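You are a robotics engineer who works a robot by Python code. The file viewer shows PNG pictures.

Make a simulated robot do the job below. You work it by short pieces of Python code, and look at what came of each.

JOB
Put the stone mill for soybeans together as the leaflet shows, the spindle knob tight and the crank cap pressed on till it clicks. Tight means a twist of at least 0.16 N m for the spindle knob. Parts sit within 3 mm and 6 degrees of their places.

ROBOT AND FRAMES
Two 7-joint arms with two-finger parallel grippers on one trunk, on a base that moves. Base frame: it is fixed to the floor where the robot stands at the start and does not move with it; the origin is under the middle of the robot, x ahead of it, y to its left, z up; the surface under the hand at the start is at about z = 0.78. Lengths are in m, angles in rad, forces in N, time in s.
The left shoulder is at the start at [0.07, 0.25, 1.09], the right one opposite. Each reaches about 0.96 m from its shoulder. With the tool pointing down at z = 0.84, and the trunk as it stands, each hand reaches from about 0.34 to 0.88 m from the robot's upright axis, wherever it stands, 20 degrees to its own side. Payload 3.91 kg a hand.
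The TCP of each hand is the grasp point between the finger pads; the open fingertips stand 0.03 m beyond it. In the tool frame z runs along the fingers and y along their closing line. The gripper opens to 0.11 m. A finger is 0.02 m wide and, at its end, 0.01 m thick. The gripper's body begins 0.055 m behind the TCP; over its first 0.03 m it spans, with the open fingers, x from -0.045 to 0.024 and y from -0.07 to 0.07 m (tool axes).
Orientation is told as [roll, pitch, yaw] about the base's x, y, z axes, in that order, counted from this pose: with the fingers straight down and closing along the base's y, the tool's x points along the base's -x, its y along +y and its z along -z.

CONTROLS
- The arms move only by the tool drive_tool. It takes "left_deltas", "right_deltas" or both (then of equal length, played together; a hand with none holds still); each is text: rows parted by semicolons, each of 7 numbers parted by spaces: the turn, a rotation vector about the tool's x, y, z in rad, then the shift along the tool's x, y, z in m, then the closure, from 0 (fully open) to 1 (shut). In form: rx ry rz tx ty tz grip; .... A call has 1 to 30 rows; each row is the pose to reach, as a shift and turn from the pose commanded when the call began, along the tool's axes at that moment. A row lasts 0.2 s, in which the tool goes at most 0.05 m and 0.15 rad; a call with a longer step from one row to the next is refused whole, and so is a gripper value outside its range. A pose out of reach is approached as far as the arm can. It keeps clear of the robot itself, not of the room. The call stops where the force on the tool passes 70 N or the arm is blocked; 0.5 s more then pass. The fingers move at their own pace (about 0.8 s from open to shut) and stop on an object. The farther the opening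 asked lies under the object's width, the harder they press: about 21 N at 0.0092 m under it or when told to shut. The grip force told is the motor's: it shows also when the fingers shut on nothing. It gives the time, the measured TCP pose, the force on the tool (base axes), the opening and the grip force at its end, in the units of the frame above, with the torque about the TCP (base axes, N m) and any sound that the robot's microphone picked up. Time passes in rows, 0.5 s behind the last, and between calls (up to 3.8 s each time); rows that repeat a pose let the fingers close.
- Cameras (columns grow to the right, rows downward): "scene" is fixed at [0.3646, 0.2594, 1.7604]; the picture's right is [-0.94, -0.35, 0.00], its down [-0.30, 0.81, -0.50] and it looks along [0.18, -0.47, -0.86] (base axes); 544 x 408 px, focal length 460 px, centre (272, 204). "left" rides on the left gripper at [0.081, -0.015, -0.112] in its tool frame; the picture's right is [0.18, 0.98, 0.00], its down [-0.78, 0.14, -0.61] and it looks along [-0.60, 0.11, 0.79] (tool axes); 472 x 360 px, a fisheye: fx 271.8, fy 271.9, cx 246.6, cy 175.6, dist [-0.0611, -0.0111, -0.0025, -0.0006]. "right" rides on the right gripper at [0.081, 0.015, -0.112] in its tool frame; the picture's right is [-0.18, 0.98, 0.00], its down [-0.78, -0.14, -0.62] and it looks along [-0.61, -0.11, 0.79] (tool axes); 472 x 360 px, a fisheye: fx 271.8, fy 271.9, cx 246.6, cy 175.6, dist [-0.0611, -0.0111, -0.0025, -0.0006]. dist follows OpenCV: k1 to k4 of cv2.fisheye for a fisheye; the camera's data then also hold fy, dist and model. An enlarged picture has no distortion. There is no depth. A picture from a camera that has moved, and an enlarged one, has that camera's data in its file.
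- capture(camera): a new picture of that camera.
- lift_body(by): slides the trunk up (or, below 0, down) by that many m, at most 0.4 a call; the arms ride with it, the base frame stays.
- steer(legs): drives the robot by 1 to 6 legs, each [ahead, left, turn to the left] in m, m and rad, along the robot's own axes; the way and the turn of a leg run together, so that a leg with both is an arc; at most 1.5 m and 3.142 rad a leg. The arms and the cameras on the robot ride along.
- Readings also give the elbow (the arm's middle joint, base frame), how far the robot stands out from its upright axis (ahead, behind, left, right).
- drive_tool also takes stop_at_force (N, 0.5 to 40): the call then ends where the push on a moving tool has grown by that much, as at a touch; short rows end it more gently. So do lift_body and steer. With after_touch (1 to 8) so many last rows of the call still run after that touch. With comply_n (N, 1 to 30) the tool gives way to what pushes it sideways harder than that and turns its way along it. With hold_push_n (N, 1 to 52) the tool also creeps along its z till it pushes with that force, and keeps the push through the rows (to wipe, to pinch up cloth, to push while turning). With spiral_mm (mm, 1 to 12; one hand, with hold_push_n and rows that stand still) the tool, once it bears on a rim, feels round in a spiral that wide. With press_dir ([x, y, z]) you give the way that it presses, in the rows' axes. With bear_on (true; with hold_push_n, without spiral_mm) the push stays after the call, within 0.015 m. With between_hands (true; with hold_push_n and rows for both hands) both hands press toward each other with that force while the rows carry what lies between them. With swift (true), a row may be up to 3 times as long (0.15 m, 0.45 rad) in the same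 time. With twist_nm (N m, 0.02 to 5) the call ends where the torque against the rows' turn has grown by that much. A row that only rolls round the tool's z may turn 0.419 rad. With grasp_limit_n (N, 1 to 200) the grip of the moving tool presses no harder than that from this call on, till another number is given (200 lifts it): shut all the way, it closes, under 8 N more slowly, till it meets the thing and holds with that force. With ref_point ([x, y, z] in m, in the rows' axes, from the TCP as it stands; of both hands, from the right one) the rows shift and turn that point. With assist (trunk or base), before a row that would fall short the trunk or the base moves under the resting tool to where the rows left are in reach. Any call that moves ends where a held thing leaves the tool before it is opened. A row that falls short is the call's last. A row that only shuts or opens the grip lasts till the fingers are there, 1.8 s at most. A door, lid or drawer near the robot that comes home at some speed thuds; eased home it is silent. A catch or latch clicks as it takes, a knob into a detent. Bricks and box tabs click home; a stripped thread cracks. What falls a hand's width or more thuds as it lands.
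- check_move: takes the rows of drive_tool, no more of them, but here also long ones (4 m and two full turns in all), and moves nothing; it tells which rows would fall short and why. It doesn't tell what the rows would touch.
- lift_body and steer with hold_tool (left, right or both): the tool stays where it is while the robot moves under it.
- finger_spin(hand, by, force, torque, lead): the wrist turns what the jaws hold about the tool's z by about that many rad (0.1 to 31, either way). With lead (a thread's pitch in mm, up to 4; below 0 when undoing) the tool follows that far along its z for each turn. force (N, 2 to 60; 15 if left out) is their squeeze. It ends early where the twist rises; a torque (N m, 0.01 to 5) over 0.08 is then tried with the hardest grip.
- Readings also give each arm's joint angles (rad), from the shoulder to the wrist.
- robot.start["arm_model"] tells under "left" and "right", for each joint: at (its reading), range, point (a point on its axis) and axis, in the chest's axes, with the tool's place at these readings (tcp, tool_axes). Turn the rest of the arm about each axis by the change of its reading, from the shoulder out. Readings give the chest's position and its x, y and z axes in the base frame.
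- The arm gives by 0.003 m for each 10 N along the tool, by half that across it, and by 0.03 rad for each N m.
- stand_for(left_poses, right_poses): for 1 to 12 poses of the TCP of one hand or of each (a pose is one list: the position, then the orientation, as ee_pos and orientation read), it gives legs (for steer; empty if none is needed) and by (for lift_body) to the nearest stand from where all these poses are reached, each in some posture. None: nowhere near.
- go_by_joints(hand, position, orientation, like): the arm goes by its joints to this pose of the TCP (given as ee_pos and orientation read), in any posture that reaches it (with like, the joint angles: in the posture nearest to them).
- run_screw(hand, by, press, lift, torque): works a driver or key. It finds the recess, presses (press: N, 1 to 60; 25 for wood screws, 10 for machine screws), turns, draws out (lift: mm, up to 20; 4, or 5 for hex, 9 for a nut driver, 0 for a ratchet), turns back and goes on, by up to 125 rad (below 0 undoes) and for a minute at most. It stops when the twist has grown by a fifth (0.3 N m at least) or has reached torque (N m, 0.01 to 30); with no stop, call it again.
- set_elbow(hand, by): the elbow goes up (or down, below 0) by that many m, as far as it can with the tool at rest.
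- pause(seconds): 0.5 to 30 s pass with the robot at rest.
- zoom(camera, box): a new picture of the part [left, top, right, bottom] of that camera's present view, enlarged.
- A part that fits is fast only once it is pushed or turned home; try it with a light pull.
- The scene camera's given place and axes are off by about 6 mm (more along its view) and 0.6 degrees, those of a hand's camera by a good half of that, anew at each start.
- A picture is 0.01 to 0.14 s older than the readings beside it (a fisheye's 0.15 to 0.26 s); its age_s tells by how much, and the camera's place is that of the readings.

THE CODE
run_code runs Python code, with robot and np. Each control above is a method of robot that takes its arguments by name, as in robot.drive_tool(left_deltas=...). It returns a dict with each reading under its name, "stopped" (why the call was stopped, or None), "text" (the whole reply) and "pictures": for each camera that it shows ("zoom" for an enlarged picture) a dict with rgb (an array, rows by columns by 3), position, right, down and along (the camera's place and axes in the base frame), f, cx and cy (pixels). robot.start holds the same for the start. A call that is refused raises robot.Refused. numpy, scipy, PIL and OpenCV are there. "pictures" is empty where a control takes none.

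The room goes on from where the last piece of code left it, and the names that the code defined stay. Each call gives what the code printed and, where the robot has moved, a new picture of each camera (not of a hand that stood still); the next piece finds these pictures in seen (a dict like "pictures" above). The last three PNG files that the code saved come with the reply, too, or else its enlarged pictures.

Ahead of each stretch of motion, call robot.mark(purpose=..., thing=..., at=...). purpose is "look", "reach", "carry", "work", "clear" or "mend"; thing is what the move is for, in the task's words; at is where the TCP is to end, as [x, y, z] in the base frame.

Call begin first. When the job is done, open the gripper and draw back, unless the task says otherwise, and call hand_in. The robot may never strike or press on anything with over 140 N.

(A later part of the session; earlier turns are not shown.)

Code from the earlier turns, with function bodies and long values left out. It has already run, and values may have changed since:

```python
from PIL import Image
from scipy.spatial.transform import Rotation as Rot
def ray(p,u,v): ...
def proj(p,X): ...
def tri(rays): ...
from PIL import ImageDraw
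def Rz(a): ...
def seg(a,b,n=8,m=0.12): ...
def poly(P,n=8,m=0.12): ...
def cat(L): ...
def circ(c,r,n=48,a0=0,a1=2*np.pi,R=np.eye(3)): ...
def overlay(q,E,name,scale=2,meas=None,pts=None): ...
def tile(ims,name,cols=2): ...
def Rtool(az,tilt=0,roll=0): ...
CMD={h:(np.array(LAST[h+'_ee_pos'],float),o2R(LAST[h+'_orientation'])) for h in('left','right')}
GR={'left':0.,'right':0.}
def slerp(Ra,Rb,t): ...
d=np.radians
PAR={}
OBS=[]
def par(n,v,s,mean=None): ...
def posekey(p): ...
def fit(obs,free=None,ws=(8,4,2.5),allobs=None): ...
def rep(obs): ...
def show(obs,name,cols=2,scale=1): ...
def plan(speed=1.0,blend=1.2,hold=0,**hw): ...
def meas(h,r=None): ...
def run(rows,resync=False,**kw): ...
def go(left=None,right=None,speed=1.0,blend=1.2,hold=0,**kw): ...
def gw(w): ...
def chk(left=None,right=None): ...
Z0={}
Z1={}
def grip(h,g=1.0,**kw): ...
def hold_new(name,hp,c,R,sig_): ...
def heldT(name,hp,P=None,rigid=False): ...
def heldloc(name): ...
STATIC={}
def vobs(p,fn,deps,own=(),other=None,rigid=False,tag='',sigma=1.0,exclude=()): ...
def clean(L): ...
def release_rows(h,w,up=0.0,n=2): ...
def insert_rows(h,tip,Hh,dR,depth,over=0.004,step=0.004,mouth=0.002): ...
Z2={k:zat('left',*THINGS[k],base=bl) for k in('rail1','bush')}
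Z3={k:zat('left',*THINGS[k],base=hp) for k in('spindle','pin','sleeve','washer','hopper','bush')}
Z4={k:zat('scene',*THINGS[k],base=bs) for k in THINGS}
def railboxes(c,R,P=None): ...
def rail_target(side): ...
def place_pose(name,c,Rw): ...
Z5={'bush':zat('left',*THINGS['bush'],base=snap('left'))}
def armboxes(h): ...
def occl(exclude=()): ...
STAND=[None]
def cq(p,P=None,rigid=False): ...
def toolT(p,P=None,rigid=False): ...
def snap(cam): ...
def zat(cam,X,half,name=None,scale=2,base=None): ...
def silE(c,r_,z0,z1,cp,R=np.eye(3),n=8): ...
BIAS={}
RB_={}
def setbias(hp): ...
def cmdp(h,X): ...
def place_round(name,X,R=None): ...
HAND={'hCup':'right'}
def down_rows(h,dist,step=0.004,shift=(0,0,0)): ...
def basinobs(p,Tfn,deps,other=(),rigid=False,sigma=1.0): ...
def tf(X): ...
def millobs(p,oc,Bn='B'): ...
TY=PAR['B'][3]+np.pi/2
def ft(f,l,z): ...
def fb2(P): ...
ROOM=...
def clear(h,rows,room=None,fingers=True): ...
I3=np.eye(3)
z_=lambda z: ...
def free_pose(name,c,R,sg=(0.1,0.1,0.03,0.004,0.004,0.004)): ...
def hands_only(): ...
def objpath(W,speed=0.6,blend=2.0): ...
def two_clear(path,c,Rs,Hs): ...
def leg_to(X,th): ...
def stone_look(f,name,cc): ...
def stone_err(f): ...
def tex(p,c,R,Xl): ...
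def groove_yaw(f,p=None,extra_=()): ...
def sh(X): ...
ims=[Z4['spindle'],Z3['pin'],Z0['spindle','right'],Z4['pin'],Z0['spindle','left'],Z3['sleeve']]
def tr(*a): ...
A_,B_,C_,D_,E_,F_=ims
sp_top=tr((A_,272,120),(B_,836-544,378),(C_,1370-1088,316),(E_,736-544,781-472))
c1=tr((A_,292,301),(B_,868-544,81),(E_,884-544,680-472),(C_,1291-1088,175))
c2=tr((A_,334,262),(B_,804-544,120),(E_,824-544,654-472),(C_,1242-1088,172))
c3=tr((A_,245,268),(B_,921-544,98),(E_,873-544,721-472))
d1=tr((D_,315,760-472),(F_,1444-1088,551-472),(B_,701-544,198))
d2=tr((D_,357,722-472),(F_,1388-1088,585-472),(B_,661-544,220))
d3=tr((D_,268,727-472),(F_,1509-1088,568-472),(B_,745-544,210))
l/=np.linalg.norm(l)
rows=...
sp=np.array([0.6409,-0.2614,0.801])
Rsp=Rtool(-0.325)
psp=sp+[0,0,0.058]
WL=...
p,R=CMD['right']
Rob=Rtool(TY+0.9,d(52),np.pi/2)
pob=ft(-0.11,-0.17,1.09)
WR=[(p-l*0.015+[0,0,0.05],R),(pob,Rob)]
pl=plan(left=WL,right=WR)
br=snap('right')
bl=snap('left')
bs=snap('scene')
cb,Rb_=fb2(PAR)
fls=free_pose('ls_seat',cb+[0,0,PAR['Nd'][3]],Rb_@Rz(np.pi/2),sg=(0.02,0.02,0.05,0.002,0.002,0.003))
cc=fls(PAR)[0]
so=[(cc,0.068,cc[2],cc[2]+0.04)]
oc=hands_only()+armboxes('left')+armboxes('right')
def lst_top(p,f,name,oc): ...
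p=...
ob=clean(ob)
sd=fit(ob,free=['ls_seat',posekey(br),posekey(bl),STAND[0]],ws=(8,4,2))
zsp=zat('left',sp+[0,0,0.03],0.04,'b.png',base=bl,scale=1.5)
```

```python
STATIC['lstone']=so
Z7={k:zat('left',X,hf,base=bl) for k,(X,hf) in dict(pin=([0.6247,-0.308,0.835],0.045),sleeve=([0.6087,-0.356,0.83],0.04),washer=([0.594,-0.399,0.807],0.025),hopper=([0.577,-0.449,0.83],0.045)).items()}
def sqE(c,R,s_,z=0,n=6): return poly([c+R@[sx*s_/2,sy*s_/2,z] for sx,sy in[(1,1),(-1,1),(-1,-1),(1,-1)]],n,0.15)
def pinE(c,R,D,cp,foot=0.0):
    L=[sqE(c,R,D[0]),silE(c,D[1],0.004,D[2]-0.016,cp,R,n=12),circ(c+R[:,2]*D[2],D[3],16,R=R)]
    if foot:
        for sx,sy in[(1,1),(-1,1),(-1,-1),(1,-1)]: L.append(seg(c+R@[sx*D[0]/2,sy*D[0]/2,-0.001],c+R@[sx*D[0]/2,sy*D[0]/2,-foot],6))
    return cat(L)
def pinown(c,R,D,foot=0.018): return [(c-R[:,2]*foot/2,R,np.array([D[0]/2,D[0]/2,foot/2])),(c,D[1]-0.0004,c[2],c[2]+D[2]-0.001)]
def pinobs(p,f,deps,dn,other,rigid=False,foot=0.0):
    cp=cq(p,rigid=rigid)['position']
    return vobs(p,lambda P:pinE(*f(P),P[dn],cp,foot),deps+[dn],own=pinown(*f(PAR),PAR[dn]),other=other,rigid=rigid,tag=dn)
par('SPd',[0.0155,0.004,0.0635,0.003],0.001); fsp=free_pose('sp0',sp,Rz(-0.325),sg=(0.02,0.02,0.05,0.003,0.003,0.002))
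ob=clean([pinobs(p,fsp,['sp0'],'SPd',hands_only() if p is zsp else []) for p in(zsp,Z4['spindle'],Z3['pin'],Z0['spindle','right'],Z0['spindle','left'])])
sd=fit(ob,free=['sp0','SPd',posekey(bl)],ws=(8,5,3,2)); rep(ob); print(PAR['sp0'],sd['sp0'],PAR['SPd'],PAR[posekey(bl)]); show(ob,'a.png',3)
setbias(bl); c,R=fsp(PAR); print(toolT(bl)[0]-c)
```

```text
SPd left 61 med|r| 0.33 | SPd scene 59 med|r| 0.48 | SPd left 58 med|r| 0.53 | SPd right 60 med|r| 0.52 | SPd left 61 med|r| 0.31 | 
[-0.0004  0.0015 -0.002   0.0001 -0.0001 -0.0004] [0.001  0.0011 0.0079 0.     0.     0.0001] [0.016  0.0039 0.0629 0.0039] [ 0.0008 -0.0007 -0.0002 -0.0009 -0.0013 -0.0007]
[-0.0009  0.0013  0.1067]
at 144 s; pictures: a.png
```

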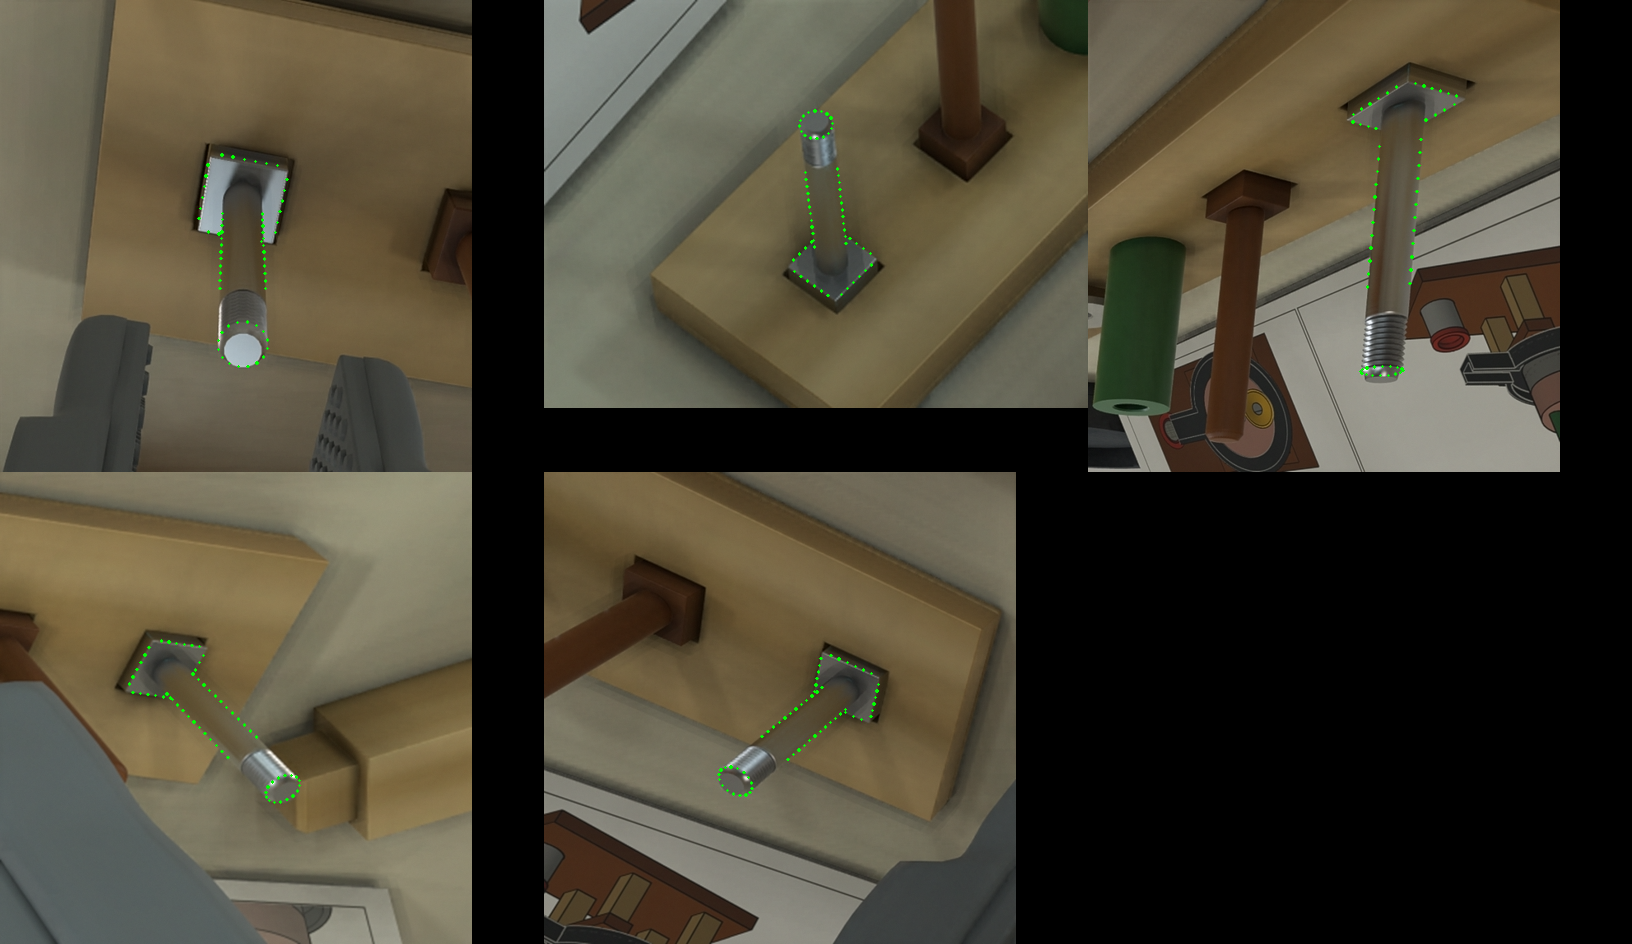

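```python
yw=np.arctan2(R[1,0],R[0,0]); Rsp=Rtool(yw); psp=c+[0,0,0.058]
r=go(left=[(cmdp('left',psp),RB_['left'].T@Rsp)],speed=0.5)
r=grip('left')
def gripped(name,h,c,Rw,at,sg=(0.004,0.01,0.01,0.0012,0.0003,0.001)):
    hp=snap(h); tp,tR=toolT(hp); y=tR[:,1]; z=Rw[:,2]-y*(y@Rw[:,2]); z/=np.linalg.norm(z)
    R2=Rot.from_rotvec(np.cross(Rw[:,2],z)).as_matrix()@Rw; c=np.array(c)-y*(y@(np.array(c)-tp))
    hold_new(name,hp,c,R2,sg); HAND[name]=h; setbias(hp); return hp
hp=gripped('hSp','left',c,R,0.04)
cs_,Rs_=fls(PAR); hole=cs_+Rs_[:,2]*0.04
pq,Rq=place_pose('hSp',hole+[0,0,0.028],Rs_); pq=cmdp('left',pq); Rq=RB_['left'].T@Rq
p,R=CMD['left']
W=[(p+[0,0,0.035],R),(p+[0,0,0.13],R),(np.r_[(p+0.25*(pq-p))[:2],pq[2]+0.012],R),(pq+[0,0,0.015],Rq),(pq,Rq)]; chk(left=W+[(pq-[0,0,0.03],Rq)])
pl=plan(left=W,speed=0.8); cl,Rl=heldloc('hSp')
print([tuple(tf(p_+R_@(cl-Rl[:,2]*0.02)).round(3)[[0,2]]) for p_,R_,g in pl['left']]); clear('left',pl['left'])
robot.mark(purpose='carry',thing='spindle',at=list(map(float,pq-[0,0,0.028])))
r=run(pl)
hp=snap('left'); br=snap('right'); c,R=heldT('hSp',hp)
p1=zat('left',c-[0,0,0.012],0.035,base=hp); p2=zat('right',c,0.04,base=br)
tile([overlay(cq(p_),cat([pinE(c,R,PAR['SPd'],cq(p_)['position'],0.018),sqE(hole,Rs_,0.0167)]),None,2) for p_ in(p1,p2)],'a.png')
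```

```text
>> left joints allow a turn about the tool's z of: [3.491, -2.443]
left t 145.9 pos [ 0.6425 -0.2628  0.8616] err mm [ 0.9 -0.6 -0.2] rot [ 0.002 -0.005  0.008] F [-0.3, 0.2, -0.6] T [-0.01, -0.01, -0.01] w 0.026 0.1 q [ 1.3   0.11 -1.6   0.73 -1.71  1.34  0.6 ]
>> left joints allow a turn about the tool's z of: [3.491, -2.443]
left t 146.8 pos [ 0.6427 -0.2631  0.8619] err mm [ 1.1 -0.9  0.1] rot [ 0.003 -0.004 -0.001] F [-0.4, -0.5, -0.9] T [0.02, 0.01, 0.03] w 0.007 21.4 q [ 1.31  0.1  -1.6   0.73 -1.71  1.34  0.59]
in hand [ 0.0002 -0.      0.0614]
left 6 rows: every row is in reach
[(np.float64(0.181), np.float64(0.791)), (np.float64(0.181), np.float64(0.821)), (np.float64(0.181), np.float64(0.858)), (np.float64(0.181), np.float64(0.895)), (np.float64(0.17), np.float64(0.929)), (np.float64(0.152), np.float64(0.96)), (np.float64(0.128), np.float64(0.983)), (np.float64(0.095), np.float64(0.987)), (np.float64(0.06), np.float64(0.988)), (np.float64(0.025), np.float64(0.989)), (np.float64(0.005), np.float64(0.98)), (np.float64(0.001), np.float64(0.974))]
left 12 rows; clearance {'leaflet': (0.071, 0), 'table': (0.062, 0), 'basin': (0.044, 0), 'stone': (0.059, 11), 'pin': (0.028, 0), 'sleeve': (0.071, 0), 'rackb': (0.044, 0)}
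>> left joints allow a turn about the tool's z of: [4.189, -1.745]
left t 149.7 pos [ 0.4512 -0.2795  1.056 ] err mm [ 0.7 -0.3  0.5] rot [ 0.003 -0.008  0.006] F [0.0, 1.0, -1.4] T [-0.01, -0.03, 0.03] w 0.007 20.7 q [ 1.52  0.32 -1.52  1.62 -1.62  1.61  1.33]
at 150 s; pictures: scene, left, a.png
```

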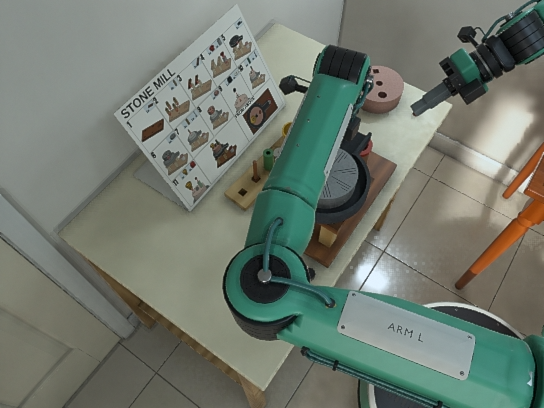

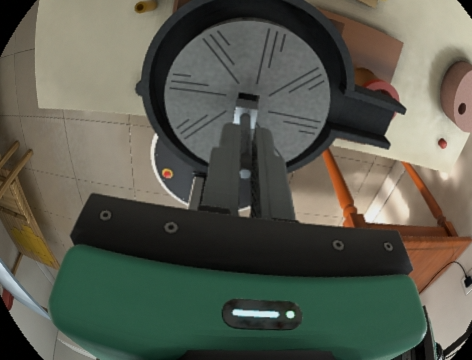

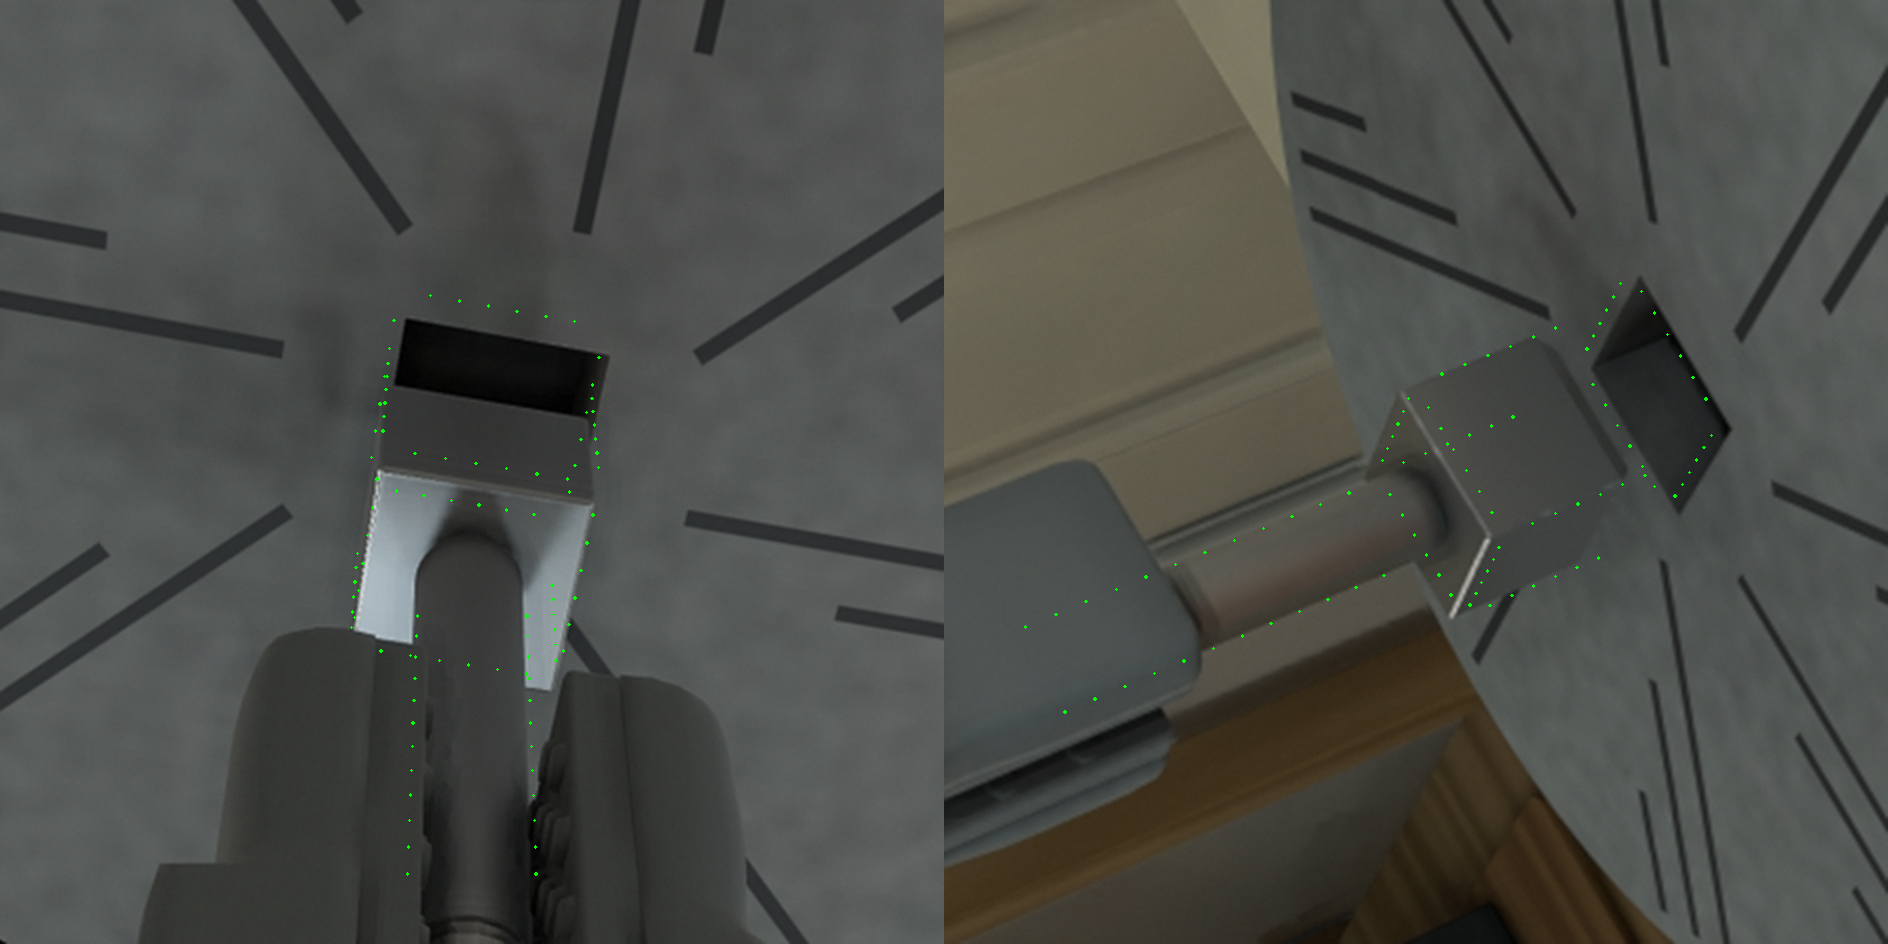

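```python
def heldpin(name,hp,p,dn,foot,other):
    rigid=p['cam']==hp['cam']
    return pinobs(p,lambda P:heldT(name,hp,P,rigid),[name]+([] if rigid else [posekey(hp)]),dn,other,rigid=rigid,foot=foot)
def pin_occ(c,R,D,foot=0.018): return [(c-R[:,2]*foot/2,R,np.array([D[0]/2,D[0]/2,foot/2])),(c,D[1],c[2],c[2]+D[2])]
def spindle_look(ws=(22,12,6,3,2)):
    hp=snap('left'); br=snap('right'); c,R=heldT('hSp',hp); oc=hands_only(); po=pin_occ(c,R,PAR['SPd'])
    p1=zat('left',c-[0,0,0.012],0.035,base=hp); p2=zat('right',c,0.04,base=br); p3=zat('left',hole,0.11,base=hp); p4=zat('right',hole,0.11,base=br)
    o1=clean([lst_top(p,fls,'ls_seat',oc+po) for p in(p3,p4)]+[basinobs(p,fb2,['bas2','B','Bd'],other=oc+so+po) for p in(p3,p4)])
    fit(o1,free=[posekey(hp),posekey(br),STAND[0]],ws=(8,4,2))
    o2=clean([heldpin('hSp',hp,p,'SPd',0.015,oc) for p in(p1,p2)]); fit(o2,free=['hSp'],ws=ws)
    o3=clean([lst_top(p,fls,'ls_seat',oc+po) for p in(p1,p2)]); ob=o1+o2+o3
    sd=fit(ob,free=[posekey(hp),posekey(br),STAND[0],'hSp','ls_seat'],ws=(3,2),allobs=[o for o in OBS if 'ls_seat' in o.deps or STAND[0] in o.deps or 'hSp' in o.deps]); rep(ob); return hp,o2+o3
hp,ob=spindle_look(); c,R=heldT('hSp',hp); cs_,Rs_=fls(PAR); hole=cs_+Rs_[:,2]*0.04; tip=c-R[:,2]*0.018; dR=Rs_@R.T
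print(PAR['hSp'],PAR[posekey(hp)],'\ntip-hole',(tip-hole)*1000,Rot.from_matrix(dR).as_rotvec()); show(ob,'a.png',2)
```

```text
ltop left 56 med|r| 0.16 | ltop right 65 med|r| 0.12 | basin left 167 med|r| 0.14 | basin right 122 med|r| 0.11 | SPd left 42 med|r| 0.44 | SPd right 50 med|r| 0.39 | ltop left 8 med|r| 0.27 | ltop right 31 med|r| 0.12 | 
[-0.0001  0.0029  0.0048 -0.001  -0.0001 -0.0006] [ 0.0011 -0.0001 -0.0012 -0.0005 -0.0013 -0.0025] 
tip-hole [0.1182 1.705  9.1396] [0.0002 0.0057 0.0003]
at 150 s; pictures: a.png
```

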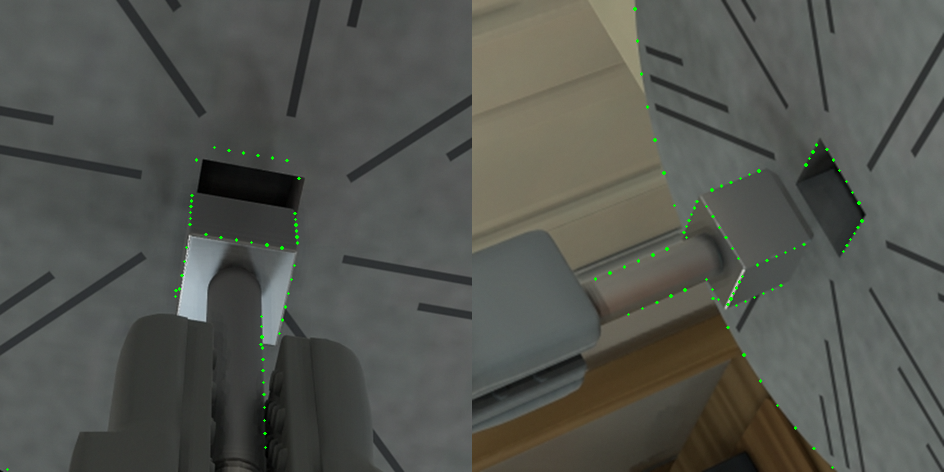

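```python
wl=[o for o in OBS[-8:] if o.p['cam']=='left' and o.tag in('ltop','basin')]
print([(o.tag,o.p['f'],o.p['position'],posekey(o.p),o.p.get('stand')) for o in wl])
show(wl[:2],'a.png',1,scale=2)
```

```text
[('ltop', 361.5, array([ 0.5316, -0.2828,  1.166 ]), 'pose_left_0.5316_-0.2828_1.1660_-0.6129_0.0420', 'stand3'), ('basin', 361.5, array([ 0.5316, -0.2828,  1.166 ]), 'pose_left_0.5316_-0.2828_1.1660_-0.6129_0.0420', 'stand3'), ('ltop', 1275.0, array([ 0.5316, -0.2828,  1.166 ]), 'pose_left_0.5316_-0.2828_1.1660_-0.6129_0.0420', 'stand3')]
at 150 s; pictures: a.png
```

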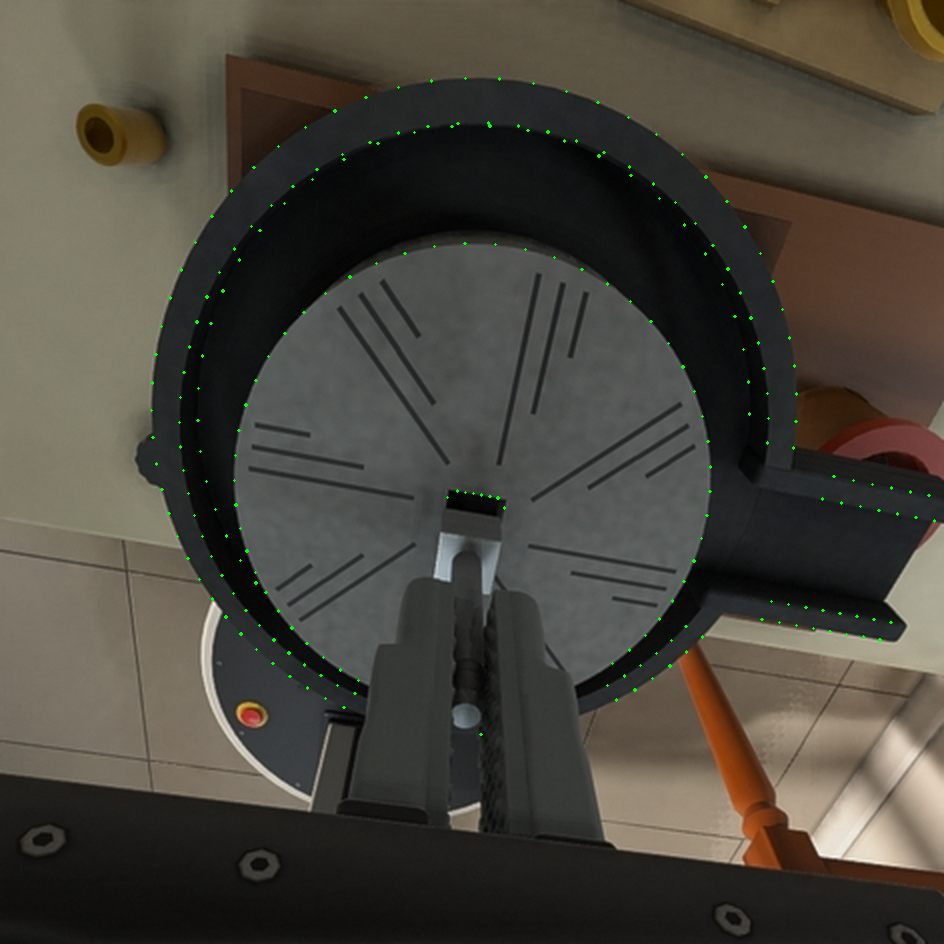

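```python
def show(obs,name,cols=2,scale=1):
    groups={}
    for o in obs:
        if not o.pt: groups.setdefault(id(o.p),[]).append(o)
    ims=[]
    for g in groups.values():
        p=g[0].p; im=Image.fromarray(p['rgb']).resize((p['rgb'].shape[1]*scale,p['rgb'].shape[0]*scale),Image.LANCZOS); dr=ImageDraw.Draw(im)
        for o in g:
            for x,y in proj(cq(p,rigid=o.rigid),o.fn(PAR)[0])*scale: dr.ellipse([x-1.2,y-1.2,x+1.2,y+1.2],fill=(0,255,0))
        ims.append(im)
    tile(ims,name,min(cols,len(ims)))
rows=insert_rows('left',tip,hole,dR,0.018,over=0.004,mouth=0.003); rows=[rows[0]]+rows
robot.mark(purpose='work',thing='spindle',at=list(map(float,rows[-1][0]+[0,0,0.004])))
r=run({'left':rows},stop_at_force=14)
hp=snap('left'); br=snap('right'); c,R=heldT('hSp',hp); print((c-hole)*1000)
tile([zat('left',hole+[0,0,0.005],0.025,base=hp),zat('right',hole+[0,0,0.01],0.03,base=br)],'a.png')
```

```text
>> left joints allow a turn about the tool's z of: [4.189, -1.745]
left t 151.9 pos [ 0.4508 -0.282   1.0279] err mm [ 0.2 -1.1  3.5] rot [ 0.001 -0.009  0.004] F [1.8, 1.5, 5.7] T [0.13, -0.06, -0.02] w 0.007 20.7 q [ 1.49  0.31 -1.54  1.61 -1.65  1.58  1.32]
[-1.9385 -1.9719 -0.5621]
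at 152 s; pictures: scene, left, a.png
```

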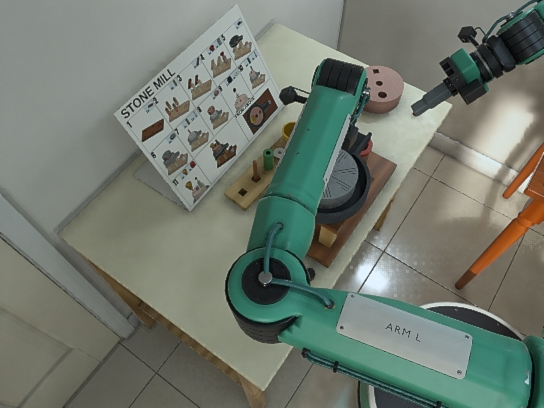

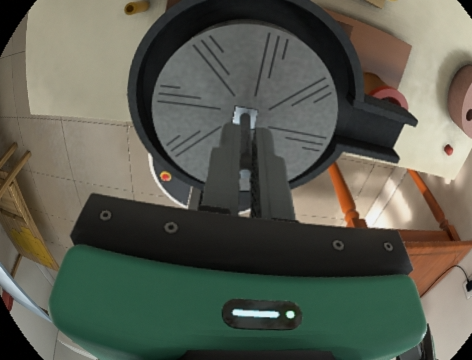

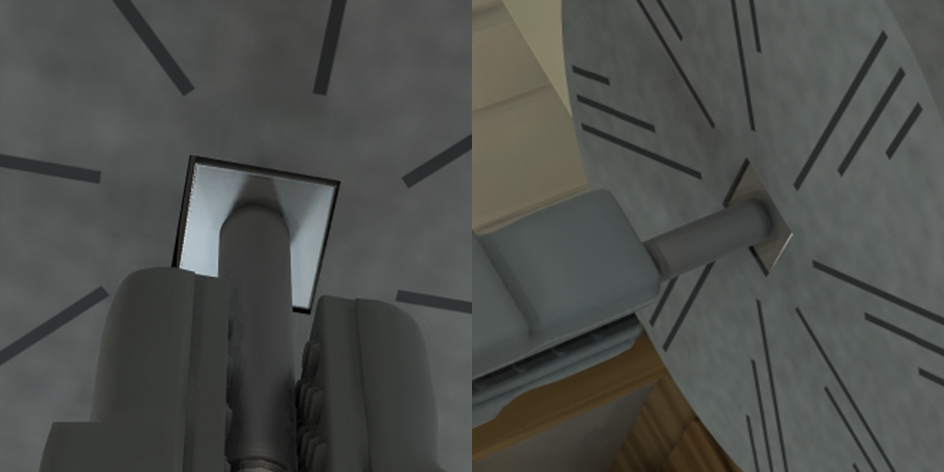

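```python
z0=meas('left')[0][2]; r=run({'left':down_rows('left',0.003,0.0015)}); print('sank',z0-meas('left')[0][2])
par('BUd',[0.008,0.0045,0.0485,0.0068],0.001); fbu=free_pose('bu0',[0.5479,-0.1495,PAR['zT'][0]],I3,sg=(1e-4,1e-4,1e-4,0.003,0.003,0.0005))
def tubeE(c,R,D,cp,bottom=False):
    L=[silE(c,D[0],0.003,D[2]-0.004,cp,R,n=12),circ(c+R[:,2]*D[2],D[1],20,R=R)]
    if bottom: L.append(circ(c,D[0],30,R=R))
    return cat(L)
def tubeobs(p,f,deps,dn,other,rigid=False,bottom=False):
    cp=cq(p,rigid=rigid)['position']; c,R=f(PAR); D=PAR[dn]
    return vobs(p,lambda P:tubeE(*f(P),P[dn],cp,bottom),deps+[dn],own=[(c,D[0]-0.0005,c[2]+0.0003,c[2]+D[2]-0.0005)],other=other,rigid=rigid,tag=dn)
ob=clean([tubeobs(p,fbu,['bu0'],'BUd',[]) for p in(Z4['bush'],Z5['bush'],Z2['bush'],Z1['bush','left'],Z0['bush','right'])])
sd=fit(ob,free=['bu0','BUd'],ws=(8,5,3,2)); rep(ob); print(fbu(PAR)[0],PAR['BUd']); show(ob[:3],'a.png',3)
ROOM['railL']=railboxes(*rail_target(-1))[0]; ROOM['railR']=railboxes(*rail_target(1))[0]; ROOM['board']=(ft(0,-0.055,0.793),Rz(TY),[0.095,0.165,0.014]); ROOM['spindle']=(ft(0,0,0),0.004,0.96,1.03)
cbu=fbu(PAR)[0]; pbu=cbu+[0,0,0.057]; Rbu=Rtool(TY+0.85); setbias(snap('left')); BIAS['left'][2]-=meas('left')[0][2]-CMD['left'][0][2]-0.0005; print(BIAS)
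p,R=CMD['left']; p=p+[0,0,0.005]
WL=[(p+[0,0,0.055],R),(np.r_[(p+0.6*(pbu-p))[:2],1.075],slerp(R,Rbu,0.7),gw(0.034)),(cmdp('left',pbu)+[0.002,0.004,0.15],Rbu),(cmdp('left',pbu)+[0,0,0.035],Rbu)]
chk(left=WL+[(pbu,Rbu)]); sv_=CMD['left'],GR['left']; CMD['left']=(p,R); GR['left']=gw(0.026); clear('left',plan(left=WL+[(cmdp('left',pbu),Rbu)])['left']); CMD['left'],GR['left']=sv_
```

```text
>> left joints allow a turn about the tool's z of: [4.189, -1.745]
left t 152.5 pos [ 0.451  -0.2821  1.0279] err mm [ 0.4 -1.2  6.5] rot [ 0.003 -0.002  0.002] F [0.8, 1.4, 13.1] T [0.04, -0.02, -0.06] w 0.007 21.4 q [ 1.49  0.31 -1.54  1.6  -1.65  1.58  1.32]
sank 0.0
BUd scene 43 med|r| 0.30 | BUd left 35 med|r| 0.92 | BUd left 44 med|r| 0.21 | BUd left 44 med|r| 0.22 | BUd right 44 med|r| 0.38 | 
[ 0.5482 -0.1495  0.7793] [0.0086 0.0051 0.0485 0.0068]
{'right': array([-0.0004, -0.0022,  0.0017]), 'left': array([-0.0018, -0.0008, -0.0024])}
left 5 rows: every row is in reach
left 14 rows; clearance {'table': (0.026, 13), 'basin': (0.015, 12), 'stone': (0.036, 0), 'rackb': (0.069, 13), 'railL': (0.018, 13), 'board': (0.015, 13), 'spindle': (0.008, 0)}
at 153 s; pictures: scene, a.png
```

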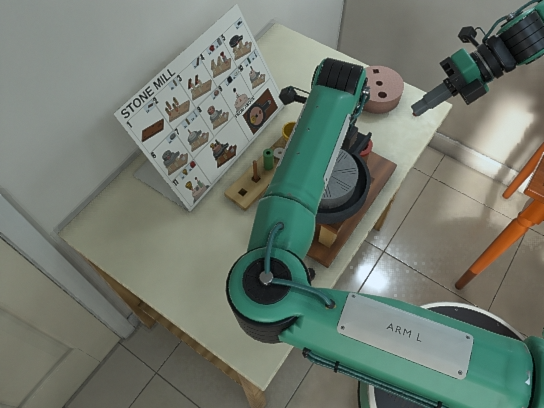

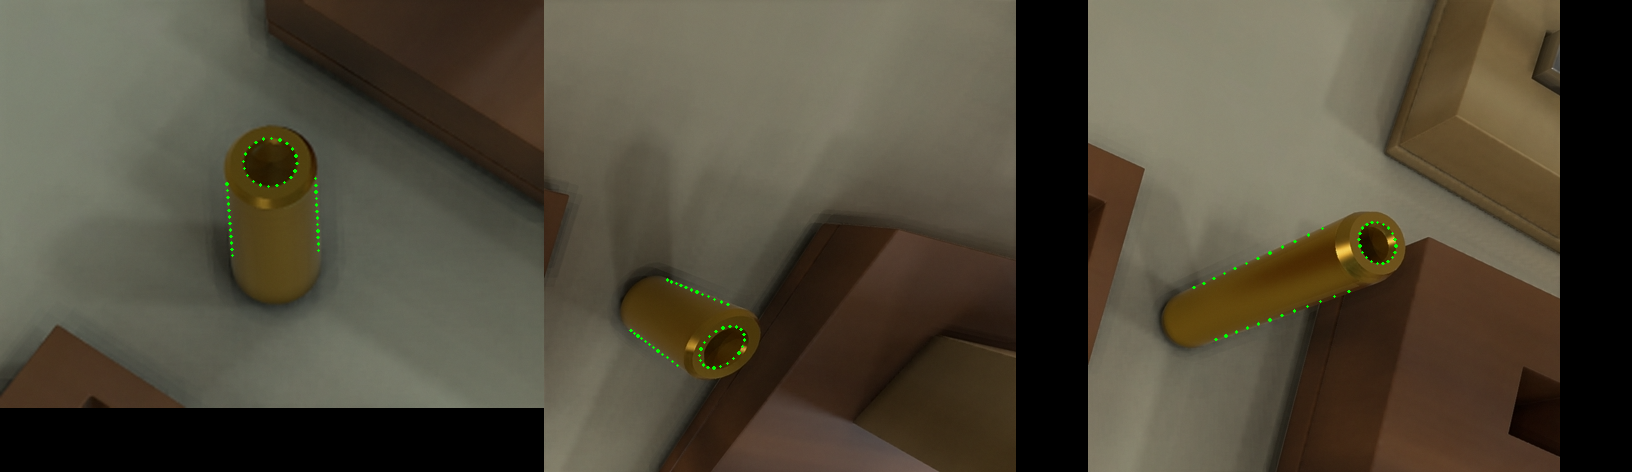

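```python
robot.mark(purpose='clear',thing='spindle',at=list(map(float,p+[0,0,0.055])))
run({'left':release_rows('left',0.026,0.005)})
Rbu=Rtool(TY+1.0); p,R=CMD['left']
WL=[(p+[0,0,0.055],R),(np.r_[(p+0.6*(pbu-p))[:2],1.075],slerp(R,Rbu,0.7),gw(0.034)),(cmdp('left',pbu)+[0.003,0.005,0.15],Rbu),(cmdp('left',pbu)+[0,0,0.04],Rbu)]
robot.mark(purpose='reach',thing='bush',at=list(map(float,pbu)))
r=go(left=WL)
hp=snap('left'); br=snap('right'); bs=snap('scene'); oc=hands_only()
ob=clean([tubeobs(zat('left',cbu+[0,0,0.025],0.04,base=hp),fbu,['bu0'],'BUd',oc)]+millobs(zat('left',ft(0.05,0.08,0.807),0.08,base=hp),occl()))
fit(ob,free=[posekey(hp)],ws=(14,8,4,2)); rep(ob); setbias(hp); print(PAR[posekey(hp)],toolT(hp)[0]-pbu)
# the seated spindle
fs2=free_pose('sp1',hole,Rs_,sg=(0.02,0.02,0.03,0.0006,0.0006,0.001))
o2=clean([pinobs(zat(b['cam'],hole+[0,0,0.03],0.05,base=b),fs2,['sp1'],'SPd',oc) for b in(br,bs)]+[lst_top(zat('right',hole,0.09,base=br),fls,'ls_seat',oc+pin_occ(hole,Rs_,PAR['SPd']))])
sd=fit(o2,free=['sp1',posekey(br)],ws=(6,3,2)); rep(o2); print(PAR['sp1'],sd['sp1']); show(ob+o2[:2],'a.png',2)
```

```text
>> left joints allow a turn about the tool's z of: [4.189, -1.745]
left t 153.4 pos [ 0.4499 -0.2814  1.0254] err mm [-0.7 -0.5 -1. ] rot [ 0.001 -0.001  0.002] F [0.0, -0.2, 0.1] T [-0.01, 0.0, 0.01] w 0.0263 0.0 q [ 1.49  0.31 -1.54  1.61 -1.65  1.58  1.32]
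>> left joints allow a turn about the tool's z of: [4.887, -1.047]
left t 156.7 pos [ 0.5491 -0.1478  0.8805] err mm [-0.9  0.9  1.7] rot [0.006 0.001 0.001] F [0.2, 1.1, -0.1] T [-0.02, 0.02, 0.05] w 0.0338 0.0 q [ 1.28  0.54 -1.6   1.46 -1.81  1.37  1.98]
BUd left 34 med|r| 0.24 | B left 4 med|r| 0.92 | 
[ 0.0009  0.0007  0.0003  0.0014 -0.0012 -0.0001] [0.0003 0.0011 0.0415]
SPd right 51 med|r| 0.35 | SPd scene 61 med|r| 0.51 | ltop right 51 med|r| 0.20 | 
[-0.0093 -0.0031 -0.0112 -0.0003 -0.0002  0.0006] [0.0022 0.0017 0.014  0.0001 0.0001 0.0001]
at 157 s; pictures: scene, left, a.png
```

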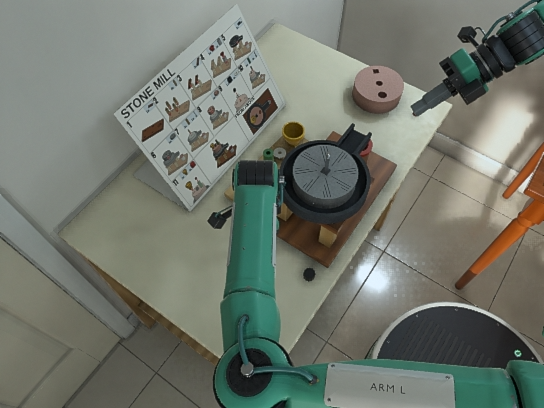

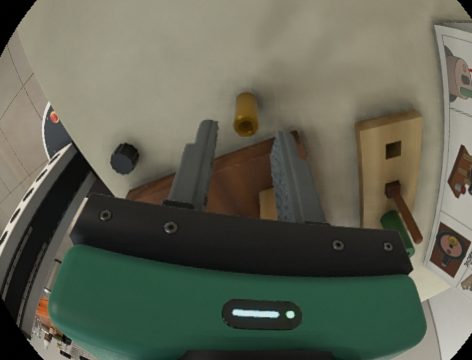

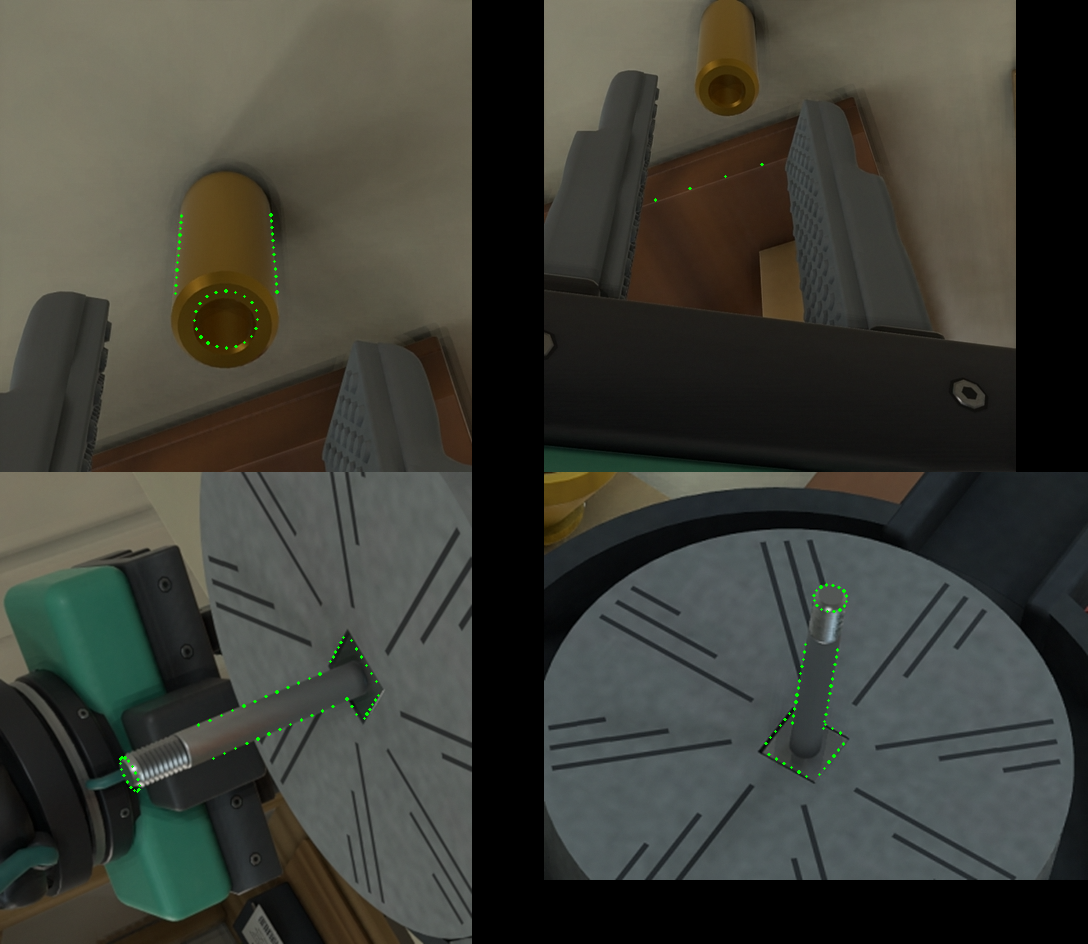

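```python
r=go(left=[(cmdp('left',pbu),RB_['left'].T@Rbu)],speed=0.5,stop_at_force=8)
assert not r['stopped']
r=grip('left'); hp=gripped('hBu','left',cbu,I3,0.04,sg=(0.004,0.01,1e-4,0.0012,0.0003,0.001))
def heldtube(name,hp,p,dn,other,bottom=False):
    rigid=p['cam']==hp['cam']
    return tubeobs(p,lambda P:heldT(name,hp,P,rigid),[name]+([] if rigid else [posekey(hp)]),dn,other,rigid=rigid,bottom=bottom)
o=heldtube('hBu',hp,zat('left',cbu+[0,0,0.025],0.04,base=hp),'BUd',hands_only()); fit([o],free=['hBu'],ws=(12,6,3,2)); rep([o]); print(PAR['hBu'])
cs1,Rs1=fs2(PAR); stip=cs1+Rs1[:,2]*0.064
pq,Rq=place_round('hBu',stip+[0,0,0.005]); pq=cmdp('left',pq); p,R=CMD['left']
W=[(p+[0.002,0.004,0.12],R),(np.r_[(p+0.15*(pq-p))[:2],pq[2]+0.005],R),(pq+[0,0,0.015],Rq),(pq,Rq)]; chk(left=W+[(pq-[0,0,0.072],Rq)])
pl=plan(left=W,speed=0.85); clear('left',pl['left']); cl,Rl=heldloc('hBu')
print(np.array([[np.linalg.norm(tf(p_+R_@cl)[:2]),(p_+R_@cl)[2]] for p_,R_,g in pl['left']]).T)
robot.mark(purpose='carry',thing='bush',at=list(map(float,pq-[0,0,0.069])))
r=run(pl)
def stat_obs(b,extra_occ=()):
    """stone top and basin, to pin down a hand camera's pose"""
    oc=hands_only()+list(extra_occ); p=zat(b['cam'],hole,0.115,base=b)
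    return clean([lst_top(p,fls,'ls_seat',oc+pin_occ(hole,Rs_,PAR['SPd'])),basinobs(p,fb2,['bas2','B','Bd'],other=oc+so)])
def tube_look(name,dn,tipX,ws=(10,6,3,2)):
    hp=snap('left'); br=snap('right'); c,R=heldT(name,hp); oc=hands_only(); to=[(c,PAR[dn][0],c[2],c[2]+PAR[dn][2])]
    o1=stat_obs(hp,to)+stat_obs(br,to); fit(o1,free=[posekey(hp),posekey(br),STAND[0]],ws=(8,4,2))
    p1=zat('left',c+[0,0,0.0],0.05,base=hp); p2=zat('right',c,0.045,base=br)
    o2=clean([heldtube(name,hp,p,dn,oc) for p in(p1,p2)]+[pinobs(p,fs2,['sp1'],'SPd',oc+to) for p in(p1,p2)]); fit(o2,free=[name],ws=ws); ob=o1+o2
    fit(ob,free=[posekey(hp),posekey(br),STAND[0],name,'sp1'],ws=(3,2),allobs=[o for o in OBS if 'sp1' in o.deps or STAND[0] in o.deps or name in o.deps]); rep(ob); return hp,o2
hp,ob=tube_look('hBu','BUd',stip); c,R=heldT('hBu',hp); cs1,Rs1=fs2(PAR); stip=cs1+Rs1[:,2]*0.064
print(PAR['hBu'],PAR['sp1'],'\nbottom-tip',(c-stip)*1000,R[:,2],Rs1[:,2]); show(ob,'a.png',2,scale=2)
```

```text
>> left joints allow a turn about the tool's z of: [4.887, -1.047]
left t 158.7 pos [ 0.55   -0.149   0.8385] err mm [0.3 0.8 1.2] rot [ 0.003 -0.003  0.002] F [-0.1, -0.3, 0.9] T [0.01, -0.02, -0.03] w 0.0338 0.1 q [ 1.24  0.52 -1.64  1.41 -1.83  1.3   1.96]
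>> left joints allow a turn about the tool's z of: [4.887, -1.047]
left t 159.3 pos [ 0.5503 -0.149   0.8386] err mm [0.6 0.8 1.3] rot [ 0.004 -0.001  0.002] F [-0.1, 0.7, 1.1] T [0.03, 0.01, 0.0] w 0.0161 20.9 q [ 1.24  0.52 -1.64  1.41 -1.83  1.3   1.96]
in hand [-0.0001  0.      0.0561]
BUd left 19 med|r| 0.16 | 
[-0.0014 -0.0002 -0.     -0.0002 -0.0002  0.0004]
left 5 rows: every row is in reach
left 13 rows; clearance {'table': (0.035, 0), 'basin': (0.018, 0), 'stone': (0.048, 0), 'railL': (0.025, 0), 'board': (0.028, 0), 'spindle': (0.031, 12)}
[[0.1635 0.1646 0.166  0.1663 0.1611 0.1535 0.146  0.1323 0.0996 0.0618 0.0242 0.0053 0.0018]
 [0.7905 0.8197 0.8576 0.8954 0.9327 0.9699 1.007  1.0372 1.0457 1.0484 1.0509 1.0427 1.0378]]
>> left joints allow a turn about the tool's z of: [5.236, -0.698]
left t 162.4 pos [ 0.4529 -0.2808  1.0941] err mm [ 1.2 -0.8 -0.2] rot [ 0.003 -0.004  0.001] F [0.2, -0.3, -0.4] T [0.01, -0.02, 0.03] w 0.0161 20.5 q [ 1.59  0.31 -1.49  1.6  -1.56  1.66  2.33]
ltop left 48 med|r| 0.13 | basin left 161 med|r| 0.23 | ltop right 47 med|r| 0.13 | basin right 124 med|r| 0.19 | BUd left 29 med|r| 0.36 | BUd right 24 med|r| 0.26 | SPd left 45 med|r| 0.49 | SPd right 25 med|r| 0.43 | 
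[-0.0041  0.0135  0.     -0.0011  0.0002  0.0008] [-0.0069 -0.0014 -0.0122 -0.0003 -0.0001  0.0005] 
bottom-tip [ 2.0516 -0.6737  5.4091] [-0.016  -0.0103  0.9998] [-0.002   0.0066  1.    ]
at 162 s; pictures: scene, left, a.png
```

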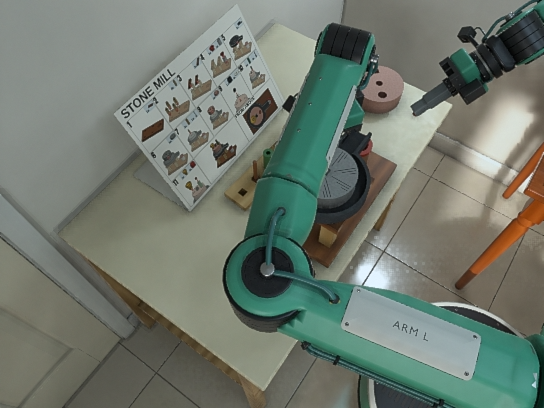

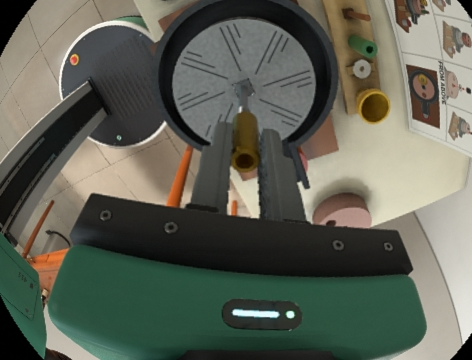

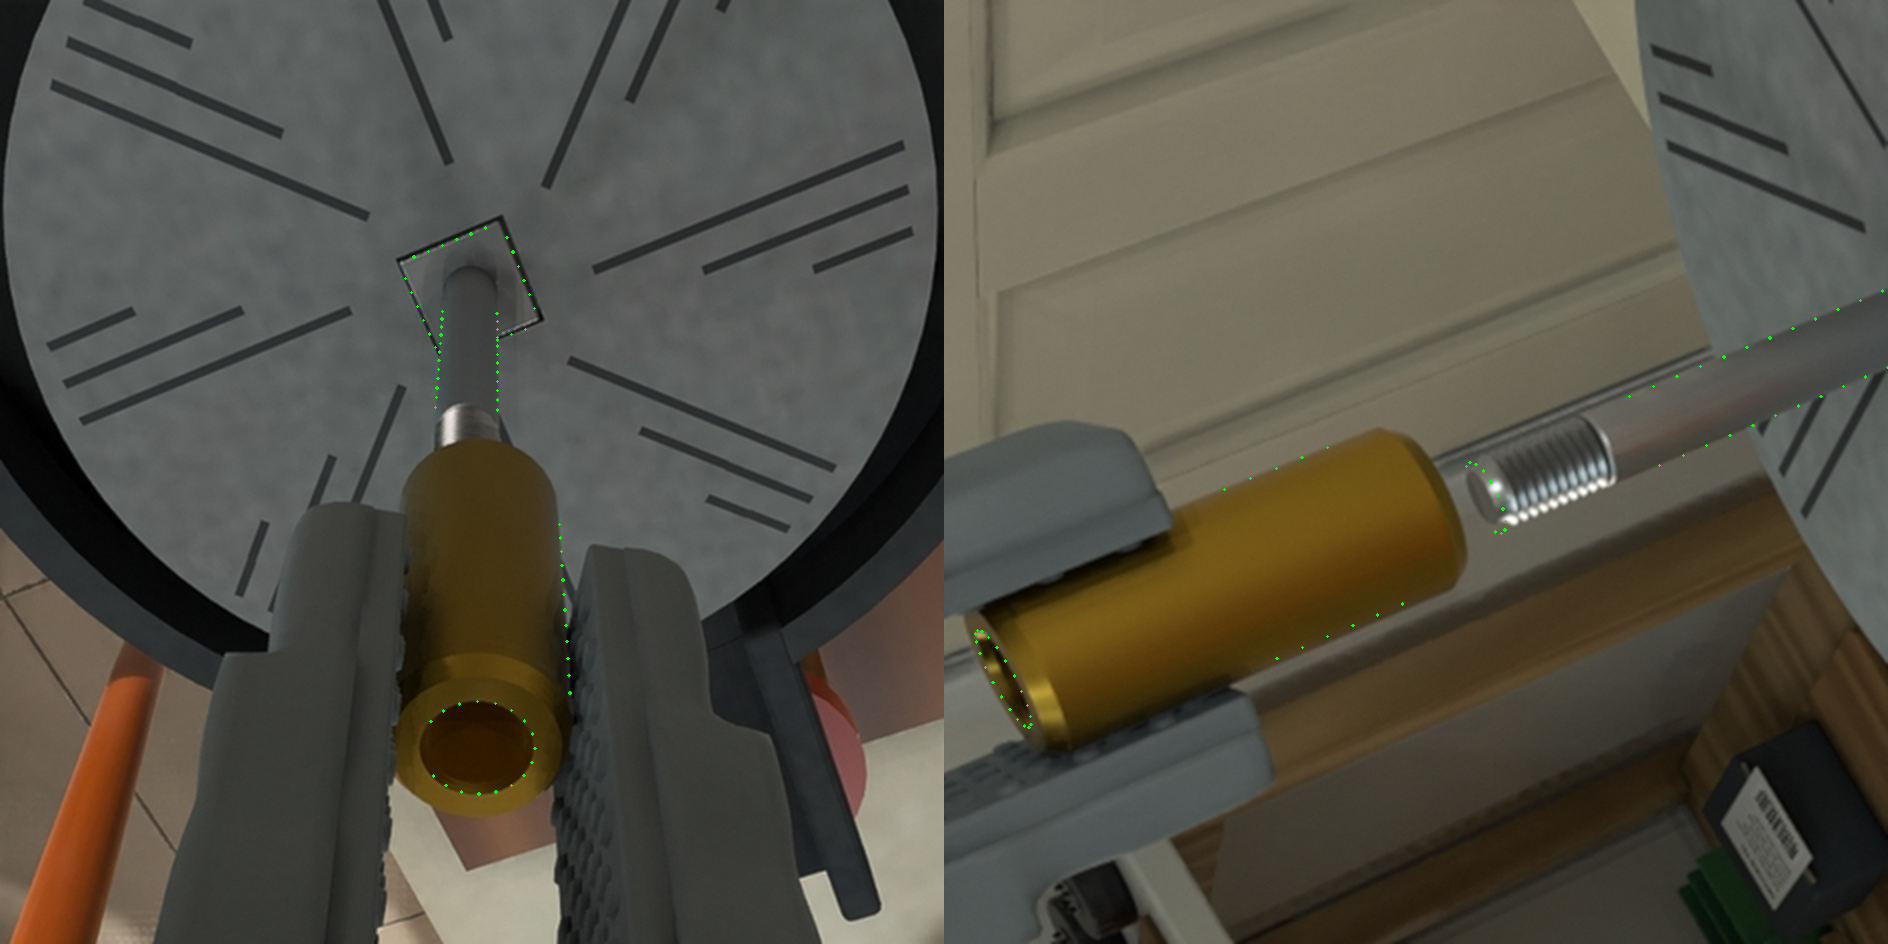

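```python
def arc_near(c,R,r_,z,cp,half=1.2,n=20):
    v=R.T@(cp-c); a=np.arctan2(v[1],v[0]); return circ(c+R[:,2]*z,r_,n,a-half,a+half,R)
def rimobs(name,hp,p,rings,half=1.1):
    rigid=p['cam']==hp['cam']; cp=cq(p,rigid=rigid)['position']
    return vobs(p,lambda P:cat([arc_near(*heldT(name,hp,P,rigid),r_,z,cp,half) for r_,z in rings]),[name]+([] if rigid else [posekey(hp)]),other=hands_only(),rigid=rigid,tag='rim')
o3=[rimobs('hBu',hp,ob[0].p,[(0.0086,0.0015),(0.0071,0.0485)]),rimobs('hBu',hp,ob[1].p,[(0.0071,0.0)])]
br=snap('right')
fit(o3,free=[posekey(hp),posekey(br),'hBu','sp1'],ws=(5,3,2),allobs=[o for o in OBS if 'sp1' in o.deps or posekey(hp) in o.deps or posekey(br) in o.deps or 'hBu' in o.deps]); rep(o3+ob)
c,R=heldT('hBu',hp); cs1,Rs1=fs2(PAR); stip=cs1+Rs1[:,2]*0.064
print(PAR['hBu'],PAR['sp1'],'\nbottom-tip',(c-stip)*1000,R[:,2],Rs1[:,2]); show(ob+o3,'a.png',2,scale=1)
```

```text
rim left 34 med|r| 0.35 | rim right 20 med|r| 0.44 | BUd left 29 med|r| 1.72 | BUd right 24 med|r| 0.68 | SPd left 45 med|r| 0.47 | SPd right 25 med|r| 0.42 | 
[-0.0015 -0.0095 -0.     -0.002   0.0002  0.0012] [-0.0069 -0.0012 -0.0127 -0.0003 -0.0001  0.0005] 
bottom-tip [ 1.4278 -1.3055  5.0258] [0.0026 0.0033 1.    ] [-0.0019  0.0067  1.    ]
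at 162 s; pictures: a.png
```

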